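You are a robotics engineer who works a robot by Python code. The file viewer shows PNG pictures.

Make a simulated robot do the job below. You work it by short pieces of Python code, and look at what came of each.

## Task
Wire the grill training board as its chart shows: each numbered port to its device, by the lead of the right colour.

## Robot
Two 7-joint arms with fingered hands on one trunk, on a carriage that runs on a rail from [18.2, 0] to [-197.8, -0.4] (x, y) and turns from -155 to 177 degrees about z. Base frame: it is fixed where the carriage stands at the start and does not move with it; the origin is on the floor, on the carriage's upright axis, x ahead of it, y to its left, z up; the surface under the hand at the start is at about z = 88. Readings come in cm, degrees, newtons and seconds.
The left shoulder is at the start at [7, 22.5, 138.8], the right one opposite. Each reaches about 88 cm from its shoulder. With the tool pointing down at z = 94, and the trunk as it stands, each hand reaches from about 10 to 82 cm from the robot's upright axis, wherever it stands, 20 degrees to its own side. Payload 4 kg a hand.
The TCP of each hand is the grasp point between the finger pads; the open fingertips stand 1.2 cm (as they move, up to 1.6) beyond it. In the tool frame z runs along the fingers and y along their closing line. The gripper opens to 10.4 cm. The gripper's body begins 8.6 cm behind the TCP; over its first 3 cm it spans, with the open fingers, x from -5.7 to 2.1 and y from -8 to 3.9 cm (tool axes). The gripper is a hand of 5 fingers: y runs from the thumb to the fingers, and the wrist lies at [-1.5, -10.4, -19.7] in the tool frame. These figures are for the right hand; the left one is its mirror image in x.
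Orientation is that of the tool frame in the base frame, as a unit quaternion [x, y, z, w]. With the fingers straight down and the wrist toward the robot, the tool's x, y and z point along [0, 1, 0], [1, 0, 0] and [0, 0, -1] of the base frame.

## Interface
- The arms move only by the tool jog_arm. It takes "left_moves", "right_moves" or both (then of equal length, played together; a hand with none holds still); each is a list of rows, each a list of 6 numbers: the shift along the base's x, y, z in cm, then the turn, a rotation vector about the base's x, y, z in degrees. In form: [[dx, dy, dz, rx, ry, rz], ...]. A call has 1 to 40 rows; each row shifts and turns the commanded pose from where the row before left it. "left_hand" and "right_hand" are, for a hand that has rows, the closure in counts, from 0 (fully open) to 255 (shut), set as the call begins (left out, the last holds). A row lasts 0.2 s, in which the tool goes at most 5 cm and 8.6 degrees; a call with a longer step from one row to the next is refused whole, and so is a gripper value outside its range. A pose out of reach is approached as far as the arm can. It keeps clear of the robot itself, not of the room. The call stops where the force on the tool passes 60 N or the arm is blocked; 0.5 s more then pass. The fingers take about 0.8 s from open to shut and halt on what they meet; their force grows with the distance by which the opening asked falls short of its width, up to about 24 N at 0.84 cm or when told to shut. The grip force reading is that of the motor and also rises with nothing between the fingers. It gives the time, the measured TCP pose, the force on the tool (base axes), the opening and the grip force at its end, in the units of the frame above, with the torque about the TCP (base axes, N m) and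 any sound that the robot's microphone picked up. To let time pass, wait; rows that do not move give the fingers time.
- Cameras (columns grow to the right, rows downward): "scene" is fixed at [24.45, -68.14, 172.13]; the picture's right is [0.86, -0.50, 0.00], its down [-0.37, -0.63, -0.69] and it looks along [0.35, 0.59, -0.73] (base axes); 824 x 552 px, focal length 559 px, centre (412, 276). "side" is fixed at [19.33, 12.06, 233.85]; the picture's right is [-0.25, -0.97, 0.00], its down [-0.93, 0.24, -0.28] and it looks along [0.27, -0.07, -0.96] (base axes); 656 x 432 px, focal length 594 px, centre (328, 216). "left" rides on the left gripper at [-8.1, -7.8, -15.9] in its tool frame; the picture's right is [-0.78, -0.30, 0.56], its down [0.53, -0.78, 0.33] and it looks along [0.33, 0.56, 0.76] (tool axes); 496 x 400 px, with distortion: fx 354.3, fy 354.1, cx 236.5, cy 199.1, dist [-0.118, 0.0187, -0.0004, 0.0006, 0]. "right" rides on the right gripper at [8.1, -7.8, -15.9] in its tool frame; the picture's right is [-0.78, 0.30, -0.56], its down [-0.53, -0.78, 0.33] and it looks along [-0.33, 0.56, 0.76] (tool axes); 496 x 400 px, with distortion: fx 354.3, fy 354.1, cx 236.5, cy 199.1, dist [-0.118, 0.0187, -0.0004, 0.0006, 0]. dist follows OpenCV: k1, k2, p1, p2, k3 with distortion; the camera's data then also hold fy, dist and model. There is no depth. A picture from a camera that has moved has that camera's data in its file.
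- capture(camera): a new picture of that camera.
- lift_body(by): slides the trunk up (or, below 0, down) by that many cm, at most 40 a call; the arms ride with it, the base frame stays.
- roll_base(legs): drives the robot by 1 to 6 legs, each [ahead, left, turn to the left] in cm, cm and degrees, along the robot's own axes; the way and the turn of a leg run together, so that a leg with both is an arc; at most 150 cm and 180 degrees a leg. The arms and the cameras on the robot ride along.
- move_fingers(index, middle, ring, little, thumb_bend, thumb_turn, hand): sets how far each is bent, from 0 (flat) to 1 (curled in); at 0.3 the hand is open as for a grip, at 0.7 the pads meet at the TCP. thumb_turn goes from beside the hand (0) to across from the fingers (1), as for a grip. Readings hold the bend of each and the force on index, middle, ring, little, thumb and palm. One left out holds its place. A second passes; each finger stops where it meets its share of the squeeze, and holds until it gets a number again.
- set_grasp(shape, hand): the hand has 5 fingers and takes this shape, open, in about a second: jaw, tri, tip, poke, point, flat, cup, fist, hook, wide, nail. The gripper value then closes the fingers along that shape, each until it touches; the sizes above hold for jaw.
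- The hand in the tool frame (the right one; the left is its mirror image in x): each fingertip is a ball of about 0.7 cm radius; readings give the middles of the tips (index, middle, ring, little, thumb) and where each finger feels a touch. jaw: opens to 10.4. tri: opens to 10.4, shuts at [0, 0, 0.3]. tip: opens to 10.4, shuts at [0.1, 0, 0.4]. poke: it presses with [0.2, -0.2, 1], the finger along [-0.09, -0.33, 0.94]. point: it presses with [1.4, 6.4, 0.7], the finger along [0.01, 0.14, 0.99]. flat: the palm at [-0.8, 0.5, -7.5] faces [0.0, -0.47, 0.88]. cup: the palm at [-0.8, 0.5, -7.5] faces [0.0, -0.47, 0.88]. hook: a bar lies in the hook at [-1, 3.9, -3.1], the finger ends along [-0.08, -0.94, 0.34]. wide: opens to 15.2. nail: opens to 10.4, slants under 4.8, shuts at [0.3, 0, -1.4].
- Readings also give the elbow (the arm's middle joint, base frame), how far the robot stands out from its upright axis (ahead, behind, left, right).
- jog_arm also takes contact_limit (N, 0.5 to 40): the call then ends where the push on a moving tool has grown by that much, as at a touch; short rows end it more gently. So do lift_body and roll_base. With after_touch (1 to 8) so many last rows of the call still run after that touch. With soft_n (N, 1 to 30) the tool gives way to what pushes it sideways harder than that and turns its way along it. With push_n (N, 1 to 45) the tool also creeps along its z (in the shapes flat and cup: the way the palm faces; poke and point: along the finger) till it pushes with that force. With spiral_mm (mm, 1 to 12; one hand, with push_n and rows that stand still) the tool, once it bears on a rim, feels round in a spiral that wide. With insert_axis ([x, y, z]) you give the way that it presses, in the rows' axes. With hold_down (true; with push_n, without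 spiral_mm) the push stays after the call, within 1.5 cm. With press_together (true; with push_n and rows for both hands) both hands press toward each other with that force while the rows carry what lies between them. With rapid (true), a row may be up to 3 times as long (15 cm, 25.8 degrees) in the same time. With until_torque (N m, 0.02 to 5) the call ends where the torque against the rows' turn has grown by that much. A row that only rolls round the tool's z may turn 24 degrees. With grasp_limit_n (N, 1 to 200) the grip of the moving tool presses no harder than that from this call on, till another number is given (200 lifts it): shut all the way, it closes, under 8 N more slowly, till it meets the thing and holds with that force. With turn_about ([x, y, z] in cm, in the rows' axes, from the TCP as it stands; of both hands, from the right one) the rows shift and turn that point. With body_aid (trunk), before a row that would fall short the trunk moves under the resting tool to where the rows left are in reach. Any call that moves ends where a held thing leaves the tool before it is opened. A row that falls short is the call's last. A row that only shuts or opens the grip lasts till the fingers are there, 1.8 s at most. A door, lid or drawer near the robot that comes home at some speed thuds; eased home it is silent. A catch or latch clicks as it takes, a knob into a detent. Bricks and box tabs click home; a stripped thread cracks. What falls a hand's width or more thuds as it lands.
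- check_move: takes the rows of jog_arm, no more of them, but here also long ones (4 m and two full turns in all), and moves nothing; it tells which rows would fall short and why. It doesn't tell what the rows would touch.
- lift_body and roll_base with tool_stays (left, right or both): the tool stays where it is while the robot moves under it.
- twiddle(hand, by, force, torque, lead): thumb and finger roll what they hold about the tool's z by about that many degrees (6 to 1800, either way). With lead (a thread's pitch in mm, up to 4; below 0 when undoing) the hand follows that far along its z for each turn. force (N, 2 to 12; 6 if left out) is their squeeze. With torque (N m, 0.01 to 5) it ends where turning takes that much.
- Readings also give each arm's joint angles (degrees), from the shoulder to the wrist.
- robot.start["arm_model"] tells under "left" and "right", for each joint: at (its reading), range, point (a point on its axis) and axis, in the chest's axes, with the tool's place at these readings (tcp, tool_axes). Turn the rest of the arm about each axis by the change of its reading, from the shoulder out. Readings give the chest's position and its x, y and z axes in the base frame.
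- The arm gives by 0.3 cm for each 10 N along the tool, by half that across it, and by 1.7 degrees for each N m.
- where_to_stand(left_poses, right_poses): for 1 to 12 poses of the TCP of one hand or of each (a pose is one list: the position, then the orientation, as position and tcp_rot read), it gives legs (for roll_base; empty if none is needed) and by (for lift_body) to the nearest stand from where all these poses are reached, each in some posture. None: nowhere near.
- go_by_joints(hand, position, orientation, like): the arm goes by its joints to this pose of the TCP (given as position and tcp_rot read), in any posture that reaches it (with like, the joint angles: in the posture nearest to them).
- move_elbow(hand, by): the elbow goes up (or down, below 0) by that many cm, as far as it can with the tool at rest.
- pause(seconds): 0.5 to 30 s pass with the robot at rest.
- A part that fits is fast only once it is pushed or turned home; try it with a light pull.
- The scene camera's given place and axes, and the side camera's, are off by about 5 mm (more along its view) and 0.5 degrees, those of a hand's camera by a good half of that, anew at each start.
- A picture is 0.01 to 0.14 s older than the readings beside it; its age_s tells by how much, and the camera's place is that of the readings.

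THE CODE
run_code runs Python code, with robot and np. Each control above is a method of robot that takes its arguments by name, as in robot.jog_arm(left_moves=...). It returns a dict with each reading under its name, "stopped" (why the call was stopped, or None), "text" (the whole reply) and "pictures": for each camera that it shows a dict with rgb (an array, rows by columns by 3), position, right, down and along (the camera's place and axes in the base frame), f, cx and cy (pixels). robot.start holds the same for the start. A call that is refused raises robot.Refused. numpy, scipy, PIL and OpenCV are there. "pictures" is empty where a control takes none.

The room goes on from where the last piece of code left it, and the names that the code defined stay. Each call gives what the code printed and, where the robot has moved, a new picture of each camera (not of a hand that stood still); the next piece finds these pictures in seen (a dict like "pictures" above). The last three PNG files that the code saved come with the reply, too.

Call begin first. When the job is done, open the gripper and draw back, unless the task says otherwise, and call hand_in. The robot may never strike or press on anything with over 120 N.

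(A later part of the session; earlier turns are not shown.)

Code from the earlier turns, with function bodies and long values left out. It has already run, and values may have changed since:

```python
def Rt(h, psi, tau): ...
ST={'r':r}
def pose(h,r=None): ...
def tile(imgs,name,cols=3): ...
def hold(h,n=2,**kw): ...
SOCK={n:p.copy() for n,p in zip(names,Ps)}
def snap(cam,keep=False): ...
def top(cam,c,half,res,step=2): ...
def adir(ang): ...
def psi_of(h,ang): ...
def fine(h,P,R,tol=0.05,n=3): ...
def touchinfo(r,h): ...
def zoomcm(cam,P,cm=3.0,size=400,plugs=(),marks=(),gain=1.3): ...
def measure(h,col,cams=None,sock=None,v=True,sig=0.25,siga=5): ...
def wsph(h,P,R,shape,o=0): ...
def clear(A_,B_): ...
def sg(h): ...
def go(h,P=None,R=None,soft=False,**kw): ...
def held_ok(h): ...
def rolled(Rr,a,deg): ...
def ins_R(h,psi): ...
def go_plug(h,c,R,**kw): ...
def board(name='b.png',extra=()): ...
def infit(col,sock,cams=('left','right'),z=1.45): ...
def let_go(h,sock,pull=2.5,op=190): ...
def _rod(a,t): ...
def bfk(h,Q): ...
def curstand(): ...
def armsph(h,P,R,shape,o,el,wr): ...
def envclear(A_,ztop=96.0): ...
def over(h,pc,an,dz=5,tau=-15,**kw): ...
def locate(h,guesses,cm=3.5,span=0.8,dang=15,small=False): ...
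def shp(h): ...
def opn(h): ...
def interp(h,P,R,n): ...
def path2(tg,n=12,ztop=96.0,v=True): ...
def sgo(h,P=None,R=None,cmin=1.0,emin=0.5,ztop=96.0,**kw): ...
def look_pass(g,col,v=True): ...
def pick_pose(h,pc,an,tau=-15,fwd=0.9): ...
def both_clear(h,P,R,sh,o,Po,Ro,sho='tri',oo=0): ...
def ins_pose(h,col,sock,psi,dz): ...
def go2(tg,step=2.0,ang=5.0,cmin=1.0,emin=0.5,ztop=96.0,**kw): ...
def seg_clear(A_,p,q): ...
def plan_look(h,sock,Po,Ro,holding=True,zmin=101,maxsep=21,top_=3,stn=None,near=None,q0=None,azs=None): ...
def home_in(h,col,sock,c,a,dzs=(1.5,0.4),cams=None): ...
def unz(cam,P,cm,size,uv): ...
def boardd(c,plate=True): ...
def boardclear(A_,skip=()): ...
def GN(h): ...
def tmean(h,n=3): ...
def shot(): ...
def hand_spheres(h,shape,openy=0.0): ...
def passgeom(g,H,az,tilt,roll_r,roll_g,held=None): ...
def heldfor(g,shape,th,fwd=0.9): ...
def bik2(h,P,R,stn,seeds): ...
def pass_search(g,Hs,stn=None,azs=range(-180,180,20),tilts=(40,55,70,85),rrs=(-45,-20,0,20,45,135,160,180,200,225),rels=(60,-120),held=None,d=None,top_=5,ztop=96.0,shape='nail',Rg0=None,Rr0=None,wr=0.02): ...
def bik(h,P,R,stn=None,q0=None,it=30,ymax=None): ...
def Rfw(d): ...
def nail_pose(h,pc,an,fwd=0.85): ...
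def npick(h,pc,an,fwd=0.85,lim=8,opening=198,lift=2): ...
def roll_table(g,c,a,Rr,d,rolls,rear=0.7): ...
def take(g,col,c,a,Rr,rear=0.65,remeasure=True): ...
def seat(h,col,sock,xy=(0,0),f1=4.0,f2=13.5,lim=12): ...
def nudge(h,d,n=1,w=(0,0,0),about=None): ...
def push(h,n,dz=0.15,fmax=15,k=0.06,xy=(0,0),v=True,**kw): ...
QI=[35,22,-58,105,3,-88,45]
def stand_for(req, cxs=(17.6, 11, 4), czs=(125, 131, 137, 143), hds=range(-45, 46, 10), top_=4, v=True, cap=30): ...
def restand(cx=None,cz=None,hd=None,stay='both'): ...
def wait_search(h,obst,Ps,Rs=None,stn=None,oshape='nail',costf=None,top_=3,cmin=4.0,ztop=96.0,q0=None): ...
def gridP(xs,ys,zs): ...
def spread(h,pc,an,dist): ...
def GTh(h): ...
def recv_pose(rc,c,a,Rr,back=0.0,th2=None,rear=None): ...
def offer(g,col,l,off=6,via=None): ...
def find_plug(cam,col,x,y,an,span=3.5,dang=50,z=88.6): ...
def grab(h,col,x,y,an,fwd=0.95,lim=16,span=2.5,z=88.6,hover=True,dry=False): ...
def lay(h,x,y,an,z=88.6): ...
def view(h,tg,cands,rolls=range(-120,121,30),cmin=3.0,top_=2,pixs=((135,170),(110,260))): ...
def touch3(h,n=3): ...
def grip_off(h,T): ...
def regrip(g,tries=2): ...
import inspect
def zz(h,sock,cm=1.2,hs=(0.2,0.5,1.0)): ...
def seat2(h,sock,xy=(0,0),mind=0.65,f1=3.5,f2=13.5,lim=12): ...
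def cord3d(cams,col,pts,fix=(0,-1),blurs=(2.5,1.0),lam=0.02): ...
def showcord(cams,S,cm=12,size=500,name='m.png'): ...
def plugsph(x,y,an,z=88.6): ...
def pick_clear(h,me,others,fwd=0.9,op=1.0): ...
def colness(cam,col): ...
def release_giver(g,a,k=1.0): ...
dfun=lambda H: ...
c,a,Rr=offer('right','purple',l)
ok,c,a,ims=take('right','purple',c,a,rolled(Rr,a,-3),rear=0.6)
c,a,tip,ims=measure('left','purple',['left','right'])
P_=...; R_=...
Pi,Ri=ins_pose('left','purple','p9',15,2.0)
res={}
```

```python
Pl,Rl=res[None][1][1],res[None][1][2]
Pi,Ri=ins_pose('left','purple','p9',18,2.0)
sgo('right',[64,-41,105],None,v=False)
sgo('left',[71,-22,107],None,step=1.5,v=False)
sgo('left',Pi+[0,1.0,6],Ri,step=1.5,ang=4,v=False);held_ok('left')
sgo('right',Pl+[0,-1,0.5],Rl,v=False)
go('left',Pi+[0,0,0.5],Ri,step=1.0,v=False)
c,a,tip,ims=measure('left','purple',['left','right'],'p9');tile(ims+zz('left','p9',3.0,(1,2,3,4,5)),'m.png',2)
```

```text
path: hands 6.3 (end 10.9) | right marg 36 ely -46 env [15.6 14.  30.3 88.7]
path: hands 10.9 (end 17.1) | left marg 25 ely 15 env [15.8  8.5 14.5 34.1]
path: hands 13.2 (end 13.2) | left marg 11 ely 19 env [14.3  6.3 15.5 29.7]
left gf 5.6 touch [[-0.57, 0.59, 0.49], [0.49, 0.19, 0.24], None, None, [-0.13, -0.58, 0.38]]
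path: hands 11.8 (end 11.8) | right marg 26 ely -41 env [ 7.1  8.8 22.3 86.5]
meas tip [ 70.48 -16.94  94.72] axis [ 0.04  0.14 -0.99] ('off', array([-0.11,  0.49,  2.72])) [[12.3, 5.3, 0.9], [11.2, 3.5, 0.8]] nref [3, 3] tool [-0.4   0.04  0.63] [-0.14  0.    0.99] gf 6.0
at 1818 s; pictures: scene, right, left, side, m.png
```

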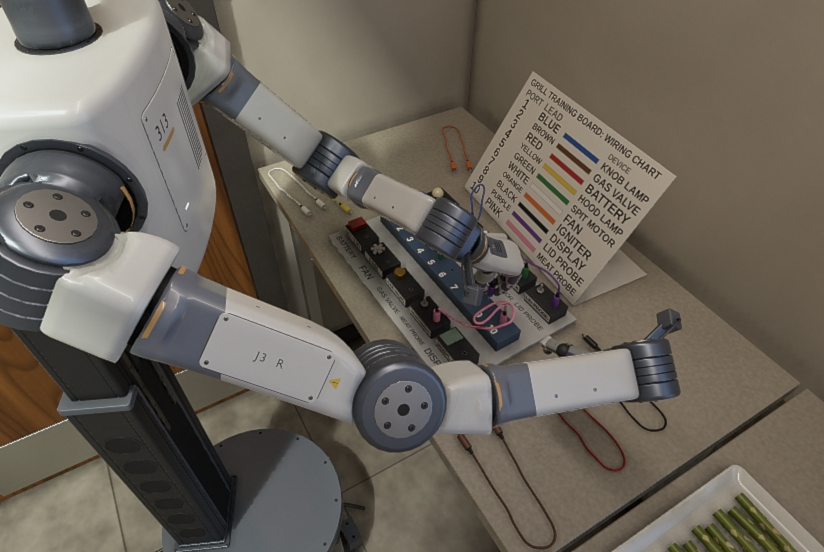

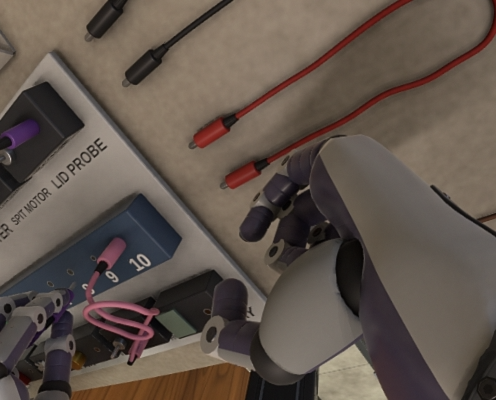

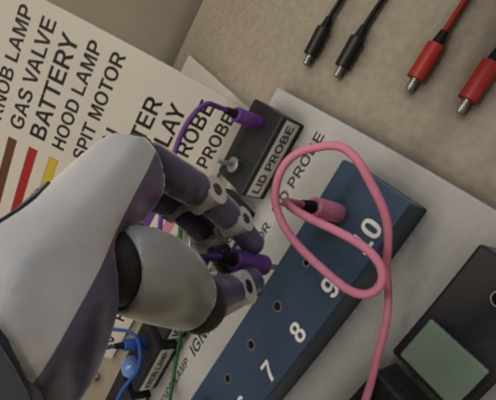

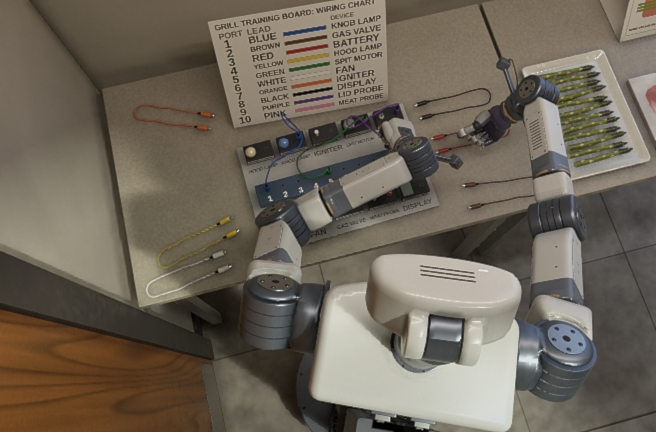

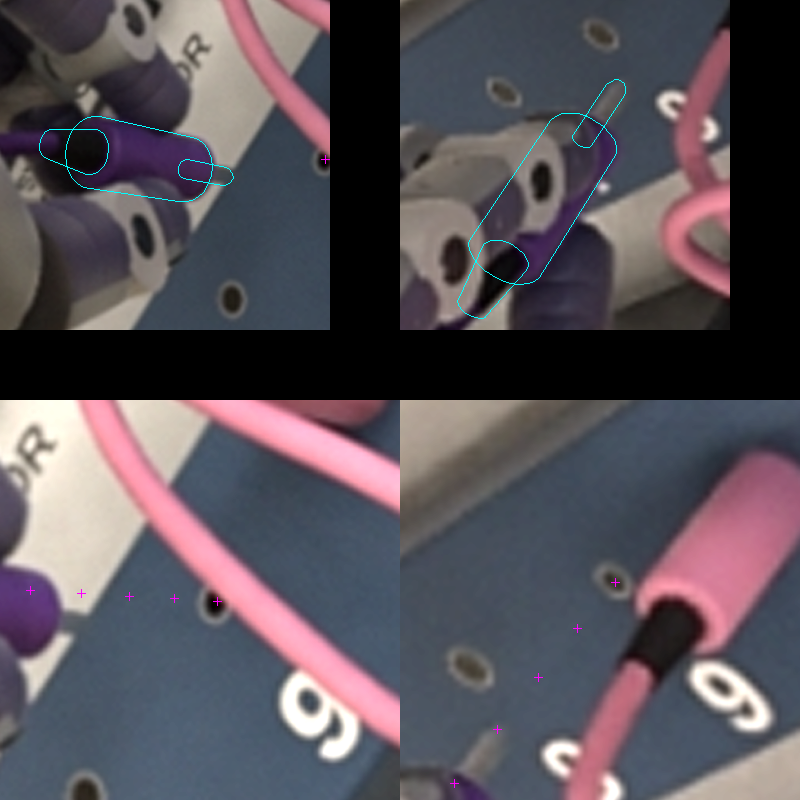

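```python
c,a,ims=home_in('left','purple','p9',c,a,dzs=(1.4,0.45));tile(ims+zz('left','p9',2.0,(0.5,1,2,3)),'m.png',2);print(touchinfo(ST['r'],'left'))
```

```text
meas tip [ 70.55 -17.38  93.45] axis [-0.02  0.03 -1.  ] ('off', array([-0.04,  0.04,  1.45])) [[13.6, 0.8, 1.3], [13.3, 5.1, 2.8]] nref [3, 2] tool [-0.38 -0.    0.65] [-0.12 -0.03  0.99] gf 5.9
meas tip [ 70.64 -17.32  92.4 ] axis [ 0.01  0.02 -1.  ] ('off', array([0.05, 0.1 , 0.4 ])) [[13.5, 2.6, 1.3], [12.7, 2.7, 2.4]] nref [4, 1] tool [-0.39  0.22  0.73] [-0.1  -0.02  0.99] gf 5.9
{'left_mean force': [0.15, 0.1, 0.14], 'left_finger forces': [5.0, 3.3, 0.0, 0.1, 5.0, 0.0], 'left_touch': [[-0.62, 0.65, 0.51], [0.42, 0.3, 0.19], None, None, [0.01, -0.51, 0.27]]}
at 1828 s; pictures: scene, left, side, m.png
```

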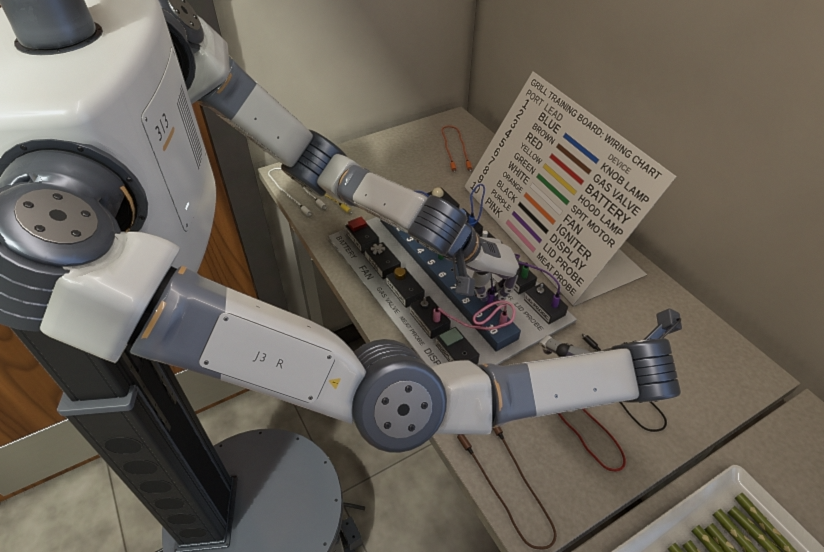

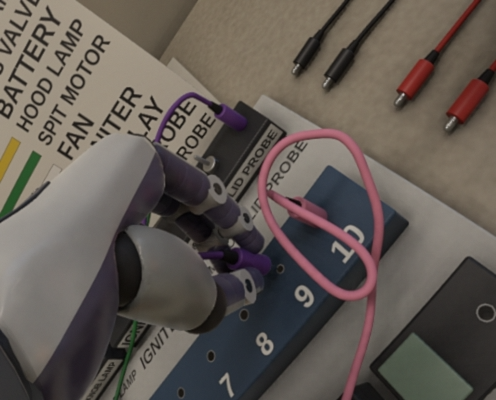

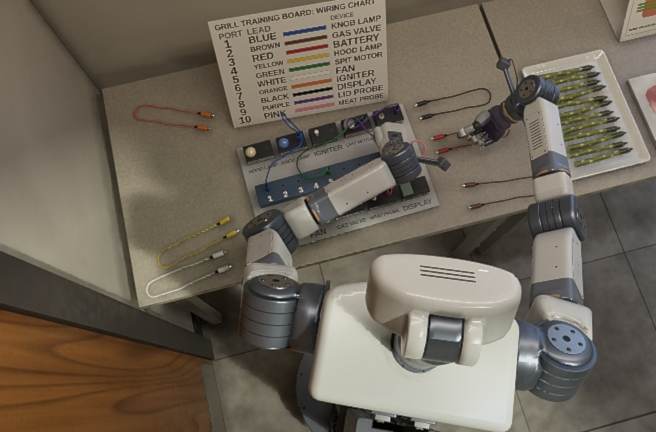

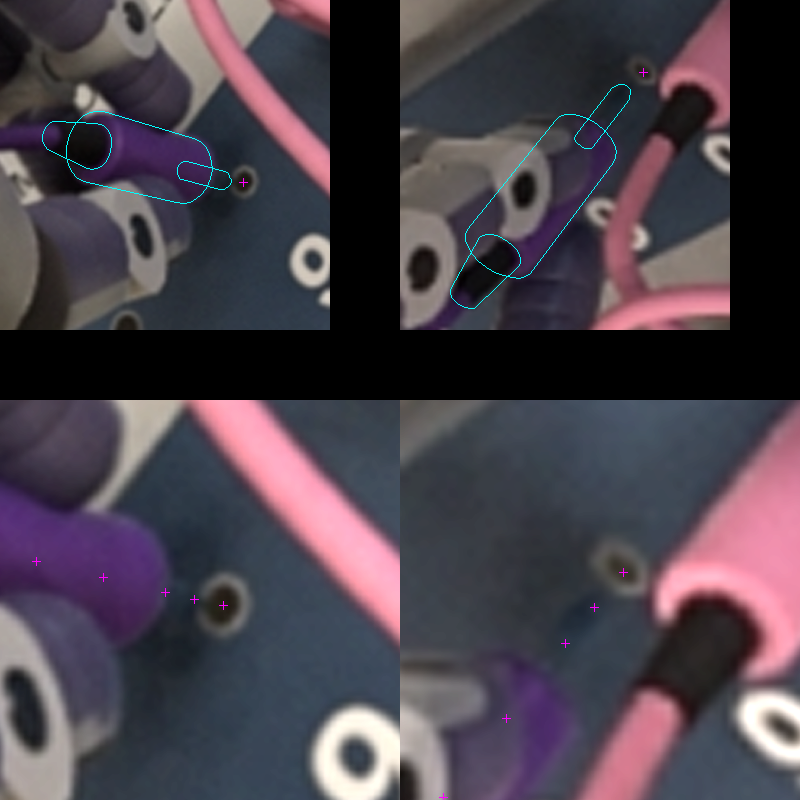

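```python
s=seat2('left','p9',xy=(-0.02,-0.04),mind=0.75)
tile(zz('left','p9',2.0,()),'m.png',2)
```

```text
entered 1.09 {'left_mean force': [0.34, 0.26, 3.88], 'left_finger forces': [5.1, 3.6, 0.0, 0.1, 5.4, 0.0], 'left_touch': [[-0.59, 0.63, 0.46], [0.36, 0.27, 0.21], None, None, [-0.09, -0.49, 0.3]]}
0 [ 70.5  -17.27  94.64] F [ 0.24 -0.72  2.64] ff [8.6, 5.9, 10.3] ty [0.56, 0.23, -0.41]
1 [ 70.48 -17.29  94.59] F [0.42 0.1  5.08] ff [8.6, 6.3, 10.9] ty [0.59, 0.21, -0.42]
2 [ 70.52 -17.24  94.45] F [-0.37  0.73  7.48] ff [8.4, 6.8, 11.9] ty [0.51, 0.26, -0.38]
3 [ 70.5  -17.25  94.41] F [-0.02  1.04  9.14] ff [8.5, 7.2, 12.0] ty [0.6, 0.23, -0.43]
4 [ 70.55 -17.28  94.44] F [-0.22  0.94  9.7 ] ff [8.7, 7.2, 12.1] ty [0.62, 0.18, -0.44]
5 [ 70.56 -17.16  94.34] F [-0.59  0.48 10.68] ff [9.2, 6.9, 12.2] ty [0.65, 0.29, -0.37]
6 [ 70.56 -17.16  94.3 ] F [-0.26  0.66 12.05] ff [9.2, 7.3, 12.4] ty [0.59, 0.16, -0.45]
  >> heard: snap
7 [ 70.61 -17.19  93.94] F [-0.32  0.85 10.56] ff [9.6, 7.2, 11.8] ty [0.6, 0.2, -0.45]
snap travel 1.93
at 1843 s; pictures: scene, left, side, m.png
```

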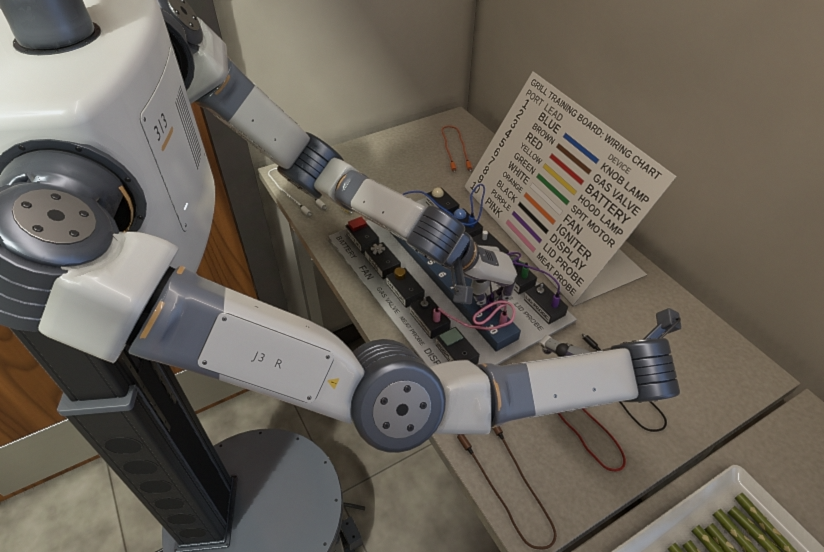

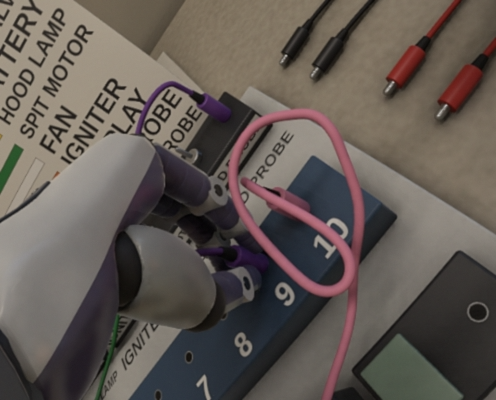

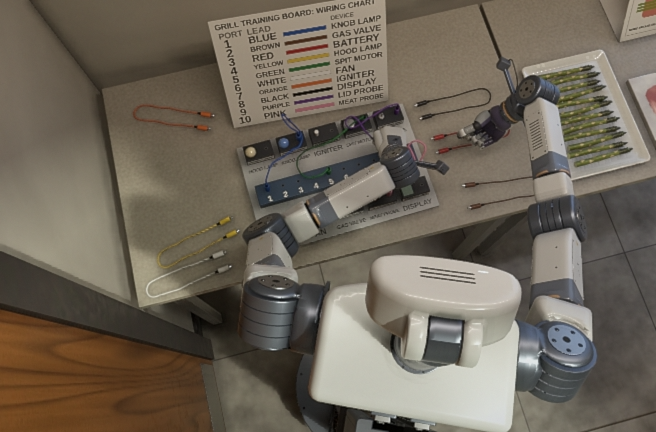

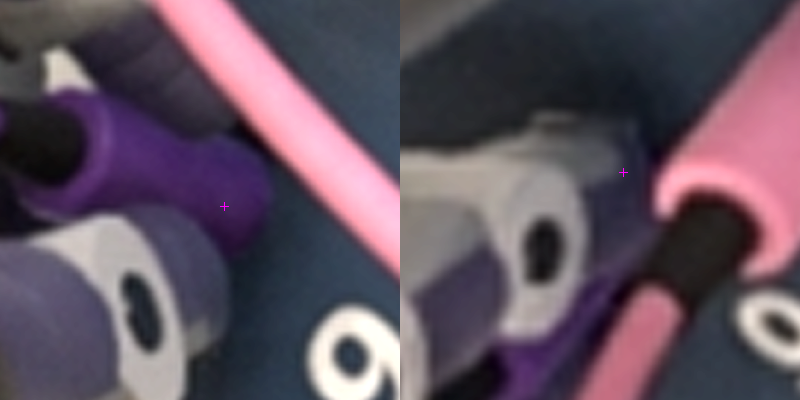

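```python
print(let_go('left','p9'));print(touchinfo(ST['r'],'left'))
tile([zoomcm(snap(n),SOCK['p9']+[1,1,5],9,500) for n in('left','right','scene')],'m.png')
```

```text
pull [-0.44, -0.97, -4.42] rose 0.05 gf 12.0
open 2.56 [0.1, 0.0, 0.0, 0.0, 0.0, 0.1]
[ 70.5  -17.1   98.13] None
True
{'left_finger forces': [0.1, 0.1, 0.0, 0.0, 0.0, 0.0]}
at 1851 s; pictures: scene, left, side, m.png
```

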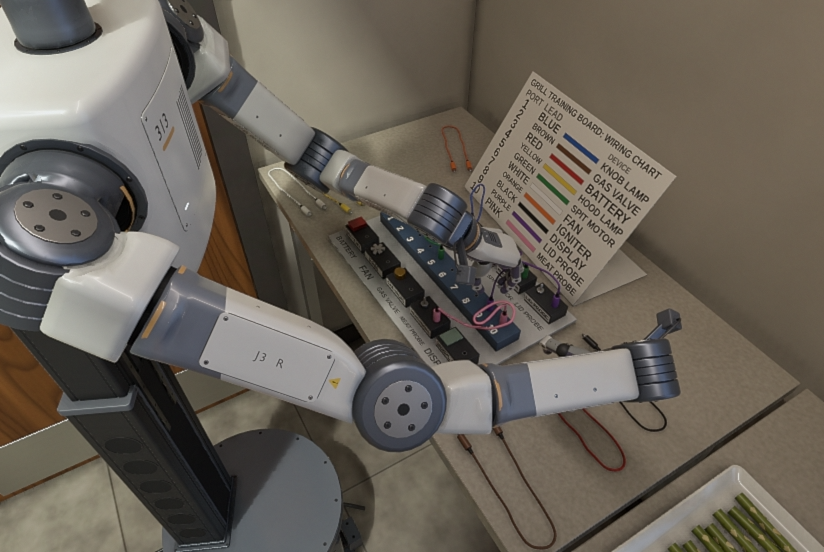

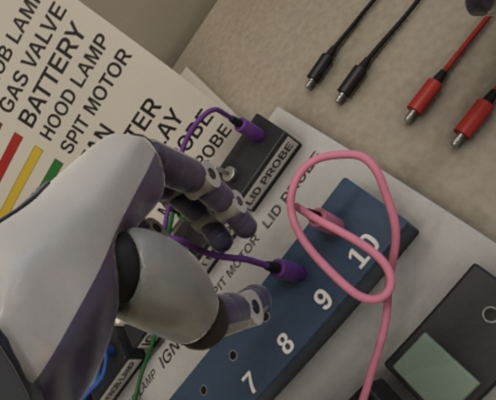

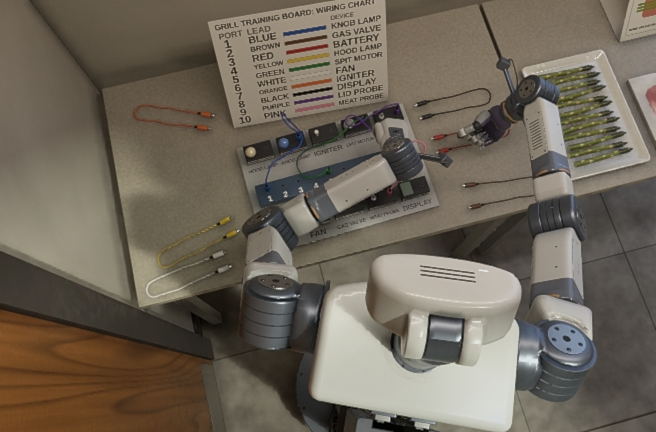

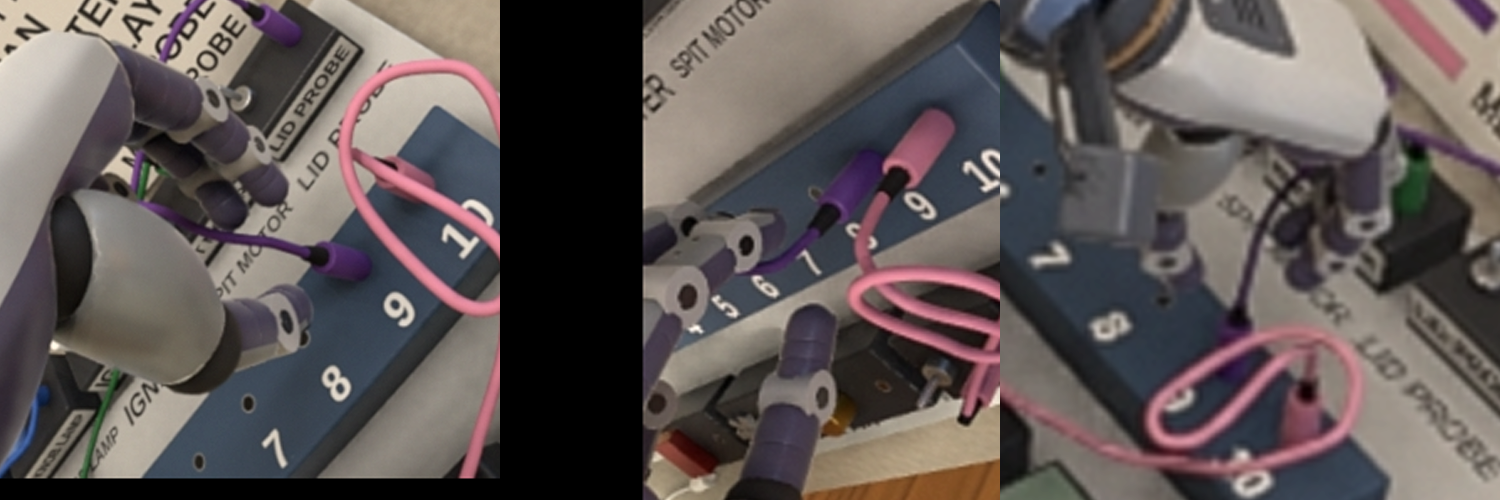

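```python
go('left',pose('left')[0]+[-1.5,-1,3],None,step=0.7,v=False,contact_limit=3)
go('left',pose('left')[0]+[-2,0,8],None,step=1.2,v=False,contact_limit=3)
sgo('right',[60,-40,112],None,v=False)
sgo('right',[57,-36,116],Rt('right',0,0),v=False)
sgo('left',[62,4,116],Rt('left',20,0),v=False)
board(extra=[zoomcm(snap('left'),np.array([75,-12,95.]),14,533)])
```

```text
path: hands 11.5 (end 14.5) | right marg 18 ely -40 env [ 7.1  8.9 22.4 85.5]
path: hands 5.9 (end 5.9) | right marg 12 ely -51 env [20.9 21.3 38.1 78. ]
path: hands 5.9 (end 22.4) | left marg -5 ely 40 env [17.7  9.8 25.5  9.2]
left hand would fall short: row 5 (row 5: joint 4, 6 at its end (1 is at the shoulder); short by 3.6 cm and 1.0 degrees; the last pose is in reach with the trunk moved by -15.0 cm; with body_aid the robot looks for a place from which the rows are in reach)
Traceback (most recent call last):
  File "code259", line 5, in <module>
    sgo('left',[62,4,116],Rt('left',20,0),v=False)
    ~~~^^^^^^^^^^^^^^^^^^^^^^^^^^^^^^^^^^^^^^^^^^^
  File "code102", line 23, in sgo
    return go(h,P,R,**kw)
  File "code48", line 4, in go
    r=_go(h,P,R,**kw)
  File "code19", line 34, in go
    print(c['text'].split('\n')[0]);raise RuntimeError('would fall short')
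                                    ^^^^^^^^^^^^^^^^^^^^^^^^^^^^^^^^^^^^^^
RuntimeError: would fall short
at 1862 s; pictures: scene, right, left, side
```

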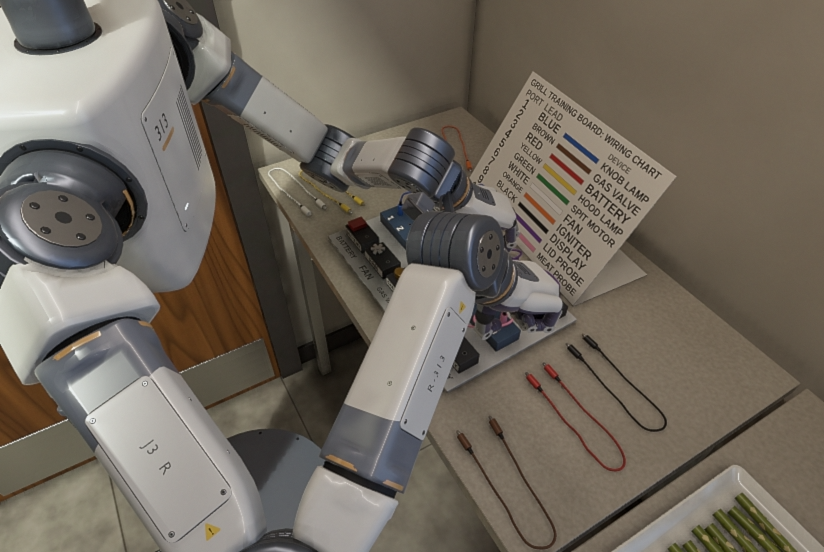

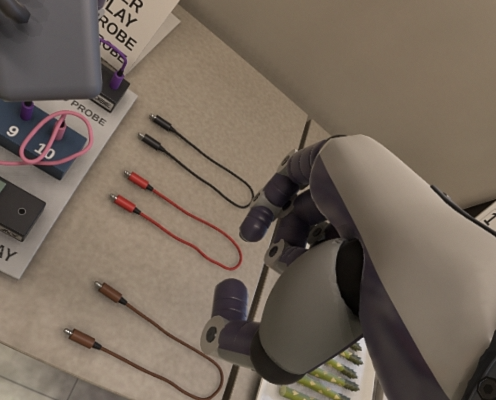

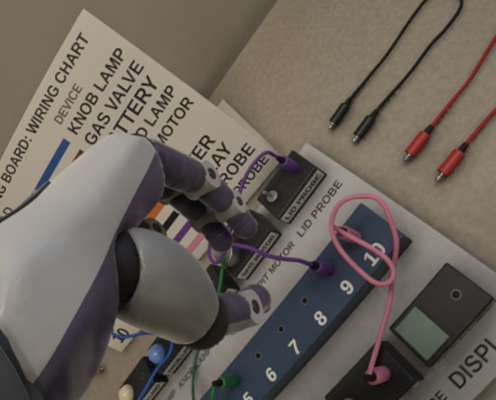

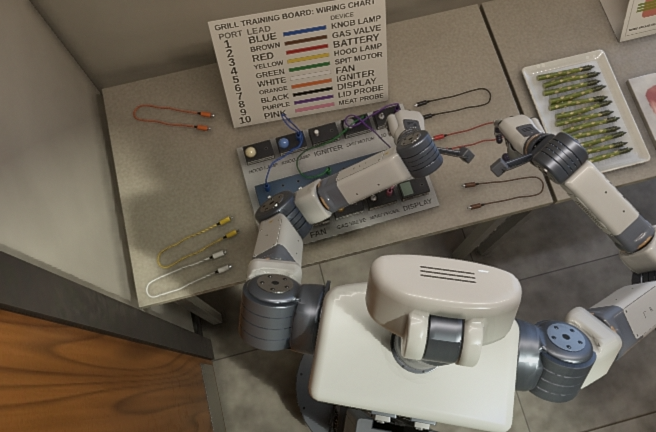

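```python
go('left',pose('left')[0]+[0,2,6],None,v=False)
restand(cx=11,cz=142.5,hd=-5)
go2({'left':([60,14,117],Rt('left',0,0)),'right':([60,-14,117],Rt('right',0,0))})
board(extra=[zoomcm(snap('left'),np.array([76,-10,95.]),14,533),zoomcm(snap('right'),np.array([76,-8,95.]),14,533)])
```

```text
stand [ 11.2 142.6  -5.2] elbows [49.12, 15.81, 124.89] [20.3, -56.15, 134.05]
path: hands 4.0 (end 7.0) | left marg 10 ely 41 env [25.8 17.8 28.3  5. ] | right marg 17 ely -44 env [28.5 21.  35.7 59.5]
left p [ 59.97  13.95 117.24] z [-0.  0. -1.] y [ 1. -0. -0.] F [-0.5, 0.9, 0.1] w 2.57 gf 0.1 q [27.4, 31.9, -28.3, 132.0, 21.1, -107.8, 46.1] elb [36.68, 37.62, 117.49] stop: None
right p [ 60.07 -13.79 117.11] z [-0.   -0.01 -1.  ] y [ 1.  0. -0.] F [0.0, -0.2, -0.2] w 2.3 gf 0.1 q [48.9, 32.5, -54.9, 123.3, 30.2, -98.5, 58.4] elb [37.47, -42.2, 124.07] stop: None
at 1880 s; pictures: scene, right, left, side, b.png
```

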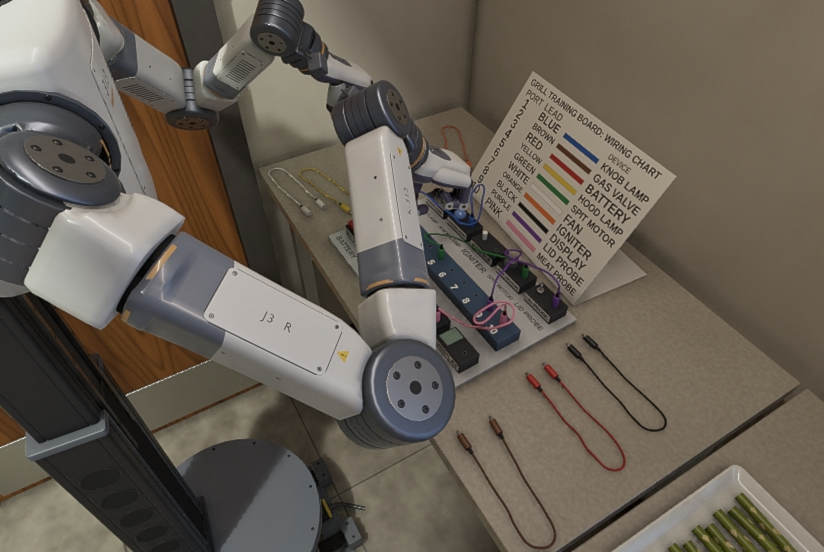

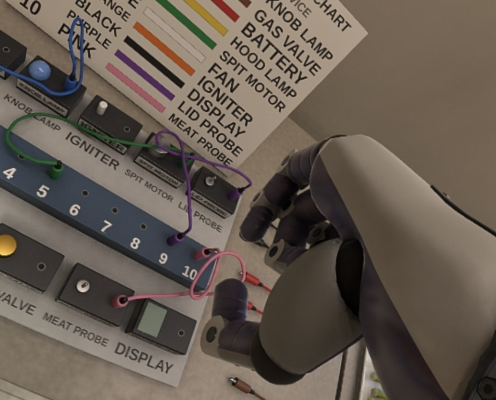

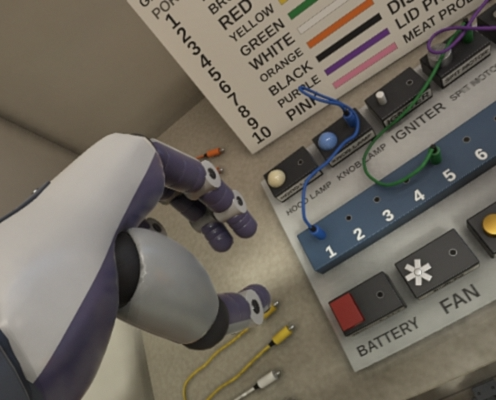

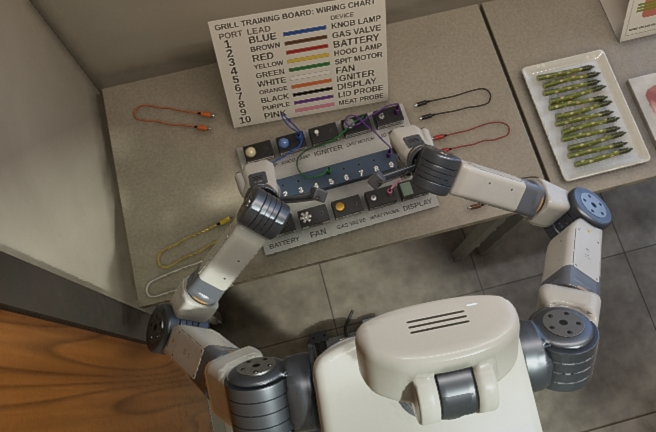

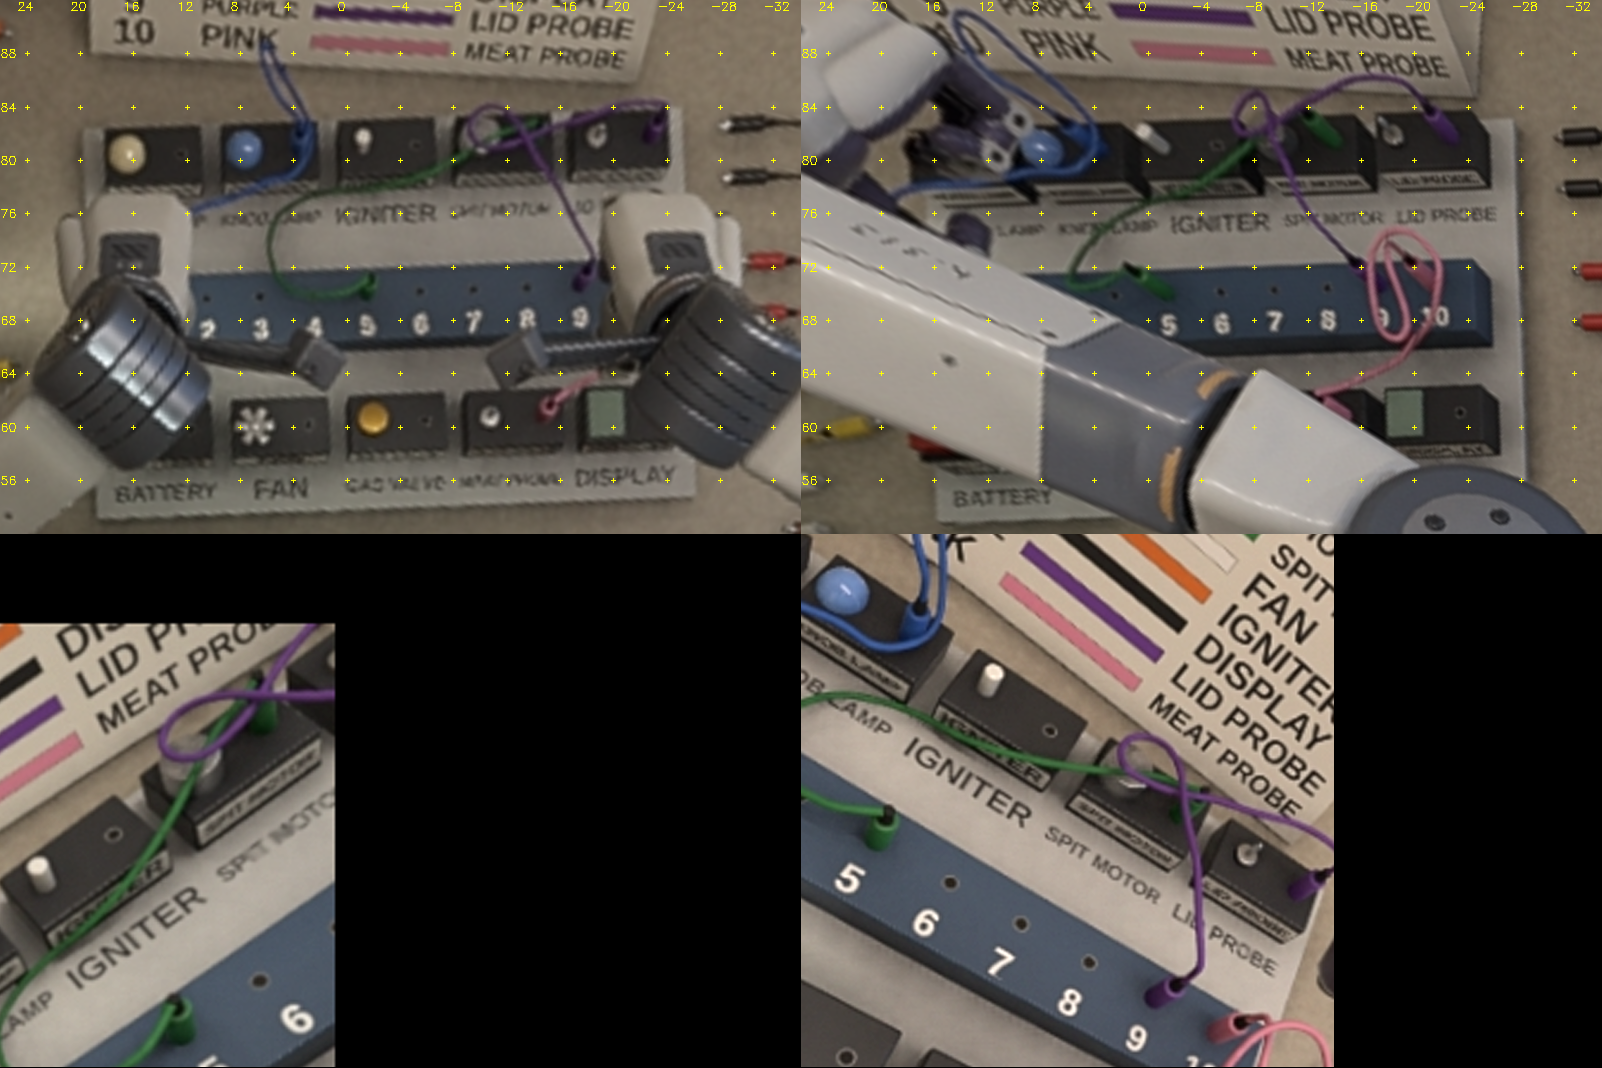

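```python
o1,o2=(92,27.6,-113),(95.5,26,-113)
for p in (o1,o2,(97,25.4,-113)):
    print(p);stand_for([('right',*nail_pose('right',[p[0],p[1],88.6],p[2],0.88))],czs=(119,125,131,137),hds=range(25,66,10),top_=2)
    P,R=nail_pose('right',[p[0],p[1],88.6],p[2],0.88);print(np.round(envclear(wsph('right',P,R,'nail',1.0),92),1))
print('left, cord')
for psi in (0,20,40):
    stand_for([('left',np.array([94,35,89.]),Rt('left',psi,0))],czs=(119,125,131,137),hds=range(-15,46,10),top_=2)
```

```text
(92, 27.6, -113)
[ 17.6 137.   55. ] [40.]
[ 17.6 131.   45. ] [37.]
[-0.   6.2  0.8 16.4]
(95.5, 26, -113)
[ 17.6 137.   65. ] [42.]
[ 17.6 131.   55. ] [35.]
[-0.   8.3 -0.9 18. ]
(97, 25.4, -113)
[ 17.6 137.   65. ] [44.]
[ 17.6 131.   55. ] [38.]
[-0.   9.2 -1.  18.6]
left, cord
[ 17.6 131.   -5. ] [41.]
[ 17.6 137.  -15. ] [42.]
[ 17.6 125.   -5. ] [40.]
[ 17.6 131.  -15. ] [41.]
[ 17.6 119.  -15. ] [40.]
[ 17.6 125.  -15. ] [37.]
at 1880 s; pictures: none, as the robot has not moved
```

```python
go2({'left':([72,24,112],Rt('left',10,0)),'right':([62,-20,115],Rt('right',0,0))})
restand(cx=17.5,cz=135,hd=3)
sgo('left',[90,30,97],Rt('left',23,0),ztop=93,left_hand=205)
cam=snap('left');O=[find_plug(cam,'orange',*p,span=1.2,dang=16) for p in(o1,o2)];print(O)
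tile([zoomcm(cam,np.array([93.5,27,88.6]),6,500,[(c_,adir(a_),False) for c_,a_,_ in O]),np.repeat((colness(cam,'orange')*255).astype(np.uint8)[...,None],3,2)],'m.png')
```

```text
path: hands 6.7 (end 26.0) | left marg 8 ely 39 env [22.9 15.4 23.   6.4] | right marg 17 ely -42 env [27.7 19.7 33.  59.2]
left p [ 72.21  24.01 111.84] z [ 0.01  0.   -1.  ] y [ 0.99 -0.17  0.01] F [0.7, 0.1, 0.3] w 2.57 gf 0.0 q [24.7, 33.2, -12.3, 104.7, 31.1, -83.0, 14.3] elb [35.81, 38.71, 117.34] stop: None
right p [ 61.94 -19.89 114.8 ] z [ 0.  0. -1.] y [ 1.   -0.01  0.  ] F [-0.5, 1.3, 0.6] w 2.3 gf 0.1 q [44.6, 41.7, -50.8, 120.7, 33.0, -88.1, 53.0] elb [33.76, -46.19, 124.59] stop: None
stand [ 17.6 135.3   3. ] elbows [40.97, 34.87, 108.73] [41.4, -49.55, 121.98]
path: hands 26.1 (end 39.8) | left marg 14 ely 38 env [ 7.9 10.7  6.7  7.7]
left p [90.07 29.94 97.  ] z [-0.01  0.   -1.  ] y [ 0.92 -0.39 -0.01] F [0.7, 0.3, 0.2] w 2.06 gf 0.2 q [49.1, 15.3, -13.2, 48.7, 37.4, -63.5, -29.7] elb [49.03, 32.85, 115.33] stop: None
[(array([92.03, 27.49, 88.6 ]), np.float64(-113.86958063105476), np.float64(273.15228271484375)), (array([95.65, 25.86, 88.6 ]), np.float64(-113.75437901823011), np.float64(267.39898681640625))]
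at 1895 s; pictures: scene, right, left, side, m.png
```

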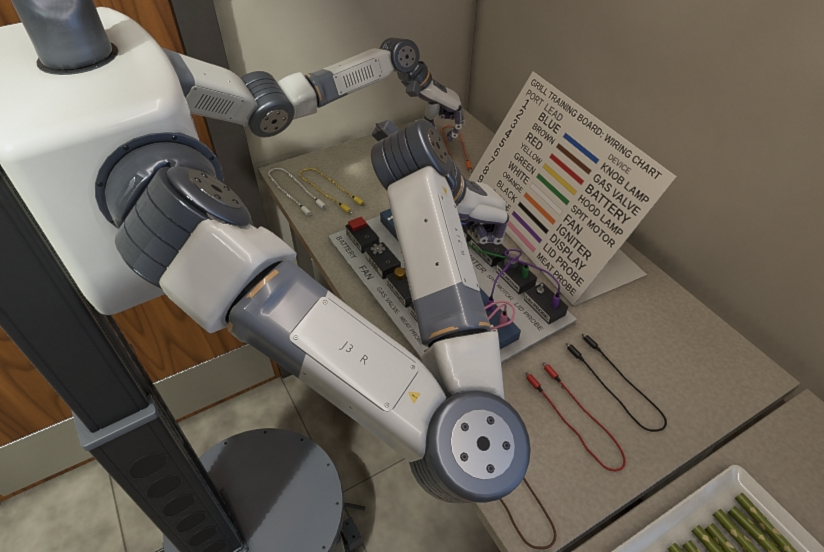

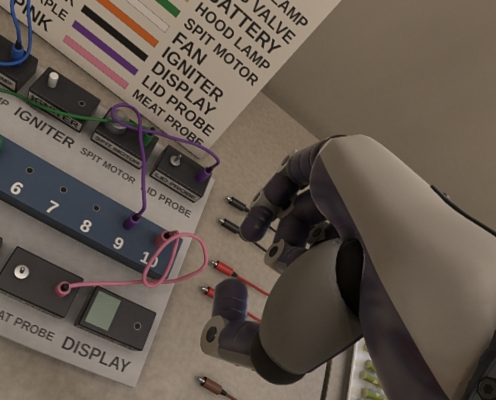

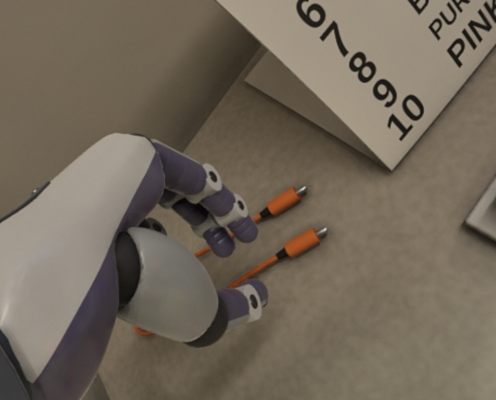

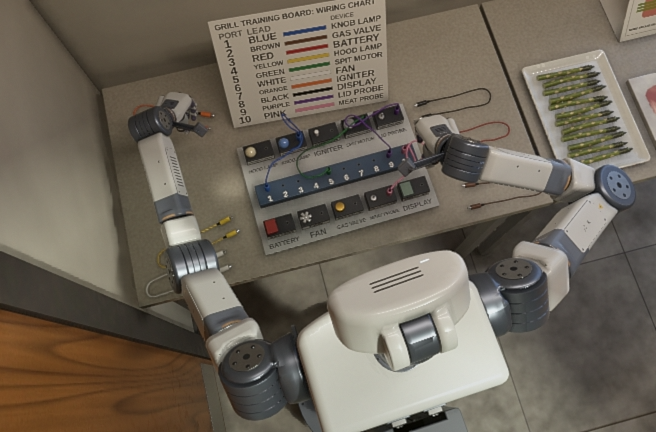

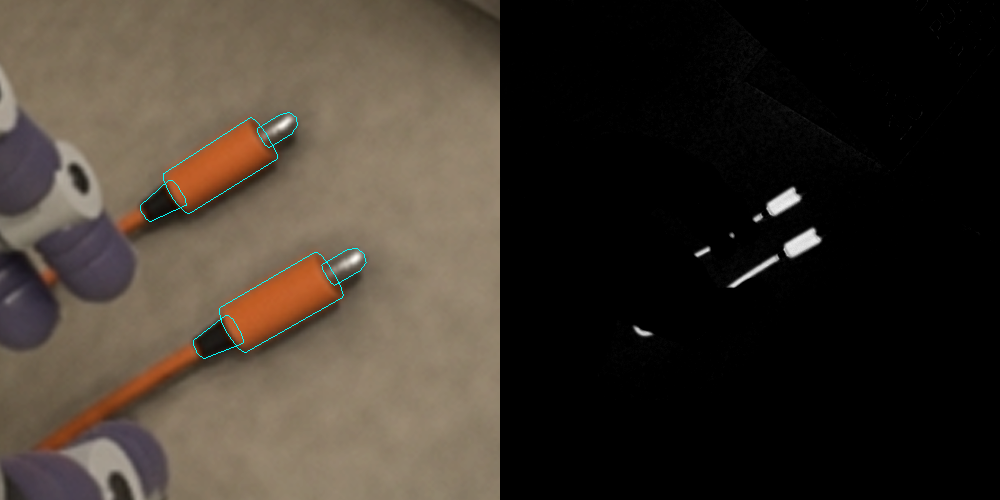

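```python
def cage_pose(h,c,an,op=0.5,gap=0.15):
    R=Rt(h,psi_of(h,an),0);S_,r_=wsph(h,np.zeros(3),R,'tri',op);z=88+gap-(S_[:,2]-r_).min()
    P=np.array([c[0],c[1],z])-R@np.array([-sg(h)*0.25,0,0]);return P,R
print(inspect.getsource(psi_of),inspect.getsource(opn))
P,R=cage_pose('left',O[0][0],O[0][1]);print(P,R[:,1],opn('left'))
for op in (0.2,0.4,0.6): print(op,clear(wsph('left',P,R,'tri',op),plugsph(*O[1][0][:2],O[1][1])),clear(wsph('left',P,R,'tri',op),plugsph(*O[0][0][:2],O[0][1])),np.round(envclear(wsph('left',P,R,'tri',op),92),2))
print(bik('left',P,R)['marg'],bik('left',*cage_pose('left',O[1][0],O[1][1]))['marg'])
```

```text
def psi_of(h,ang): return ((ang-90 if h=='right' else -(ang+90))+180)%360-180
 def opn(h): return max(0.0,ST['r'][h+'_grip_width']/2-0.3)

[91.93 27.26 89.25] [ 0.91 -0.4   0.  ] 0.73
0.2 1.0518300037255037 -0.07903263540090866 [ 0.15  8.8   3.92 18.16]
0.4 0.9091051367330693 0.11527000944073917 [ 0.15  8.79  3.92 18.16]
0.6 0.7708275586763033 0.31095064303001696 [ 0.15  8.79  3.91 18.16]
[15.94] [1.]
at 1895 s; pictures: none, as the robot has not moved
```

```python
restand(cz=131,hd=-2)
def slide(h,c,an,c2,an2,opening=208,shut=None):
    P,R=cage_pose(h,c,an);P2,R2=cage_pose(h,c2,an2)
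    sgo(h,P+[0,0,3.5],R,ztop=92,v=False,**{h+'_hand':opening});fine(h,P+[0,0,1.5],R)
    go(h,P,R,step=0.4,v=False,contact_limit=3);r=hold(h,2);print('down',pose(h)[0]-P,touchinfo(r,h))
    r=hold(h,4,**{h+'_hand':shut or 225});print('caged',r[h+'_grip_width'],touchinfo(r,h))
    im=zoomcm(snap(h),np.array(c),4,400)
    go(h,P2,R2,step=0.7,ang=3,v=False,contact_limit=4);r=hold(h,2);print('slid',pose(h)[0]-P2,touchinfo(r,h))
    hold(h,4,**{h+'_hand':opening-5});go(h,pose(h)[0]+[0,0,2],None,step=0.6,v=False);go(h,pose(h)[0]+[0,0,5]-adir(an2)*1.5,None,step=1.5,v=False)
    return im
im=slide('left',O[0][0],O[0][1],[77,28.5,88.6],-92)
tile([im,top(snap('side'),(84,35,88.5),(16,16),0.08,4),top(snap('scene'),(84,35,88.5),(16,16),0.08,4)],'m.png')
```

```text
stand [ 17.7 131.1  -2.3] elbows [49.73, 34.0, 110.34] [43.11, -47.43, 117.8]
path: hands 39.2 (end 39.2) | left marg 42 ely 34 env [ 3.7  9.9  3.9 11.3]
down [-0.03  0.11  0.08] {'left_mean force': [-0.46, 0.12, 0.02], 'left_finger forces': [0.1, 0.0, 0.0, 0.1, 0.0, 0.0]}
caged 1.14 {'left_mean force': [-0.14, 0.04, 0.21], 'left_finger forces': [0.0, 0.0, 0.0, 0.1, 0.0, 0.0]}
slid [0.12 0.18 0.12] {'left_mean force': [0.82, -0.32, 0.27], 'left_finger forces': [0.0, 0.3, 0.0, 0.0, 0.4, 0.0], 'left_touch': [None, [0.97, 0.66, 0.67], None, None, [-0.08, -0.76, 0.61]]}
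at 1920 s; pictures: scene, left, side, m.png
```

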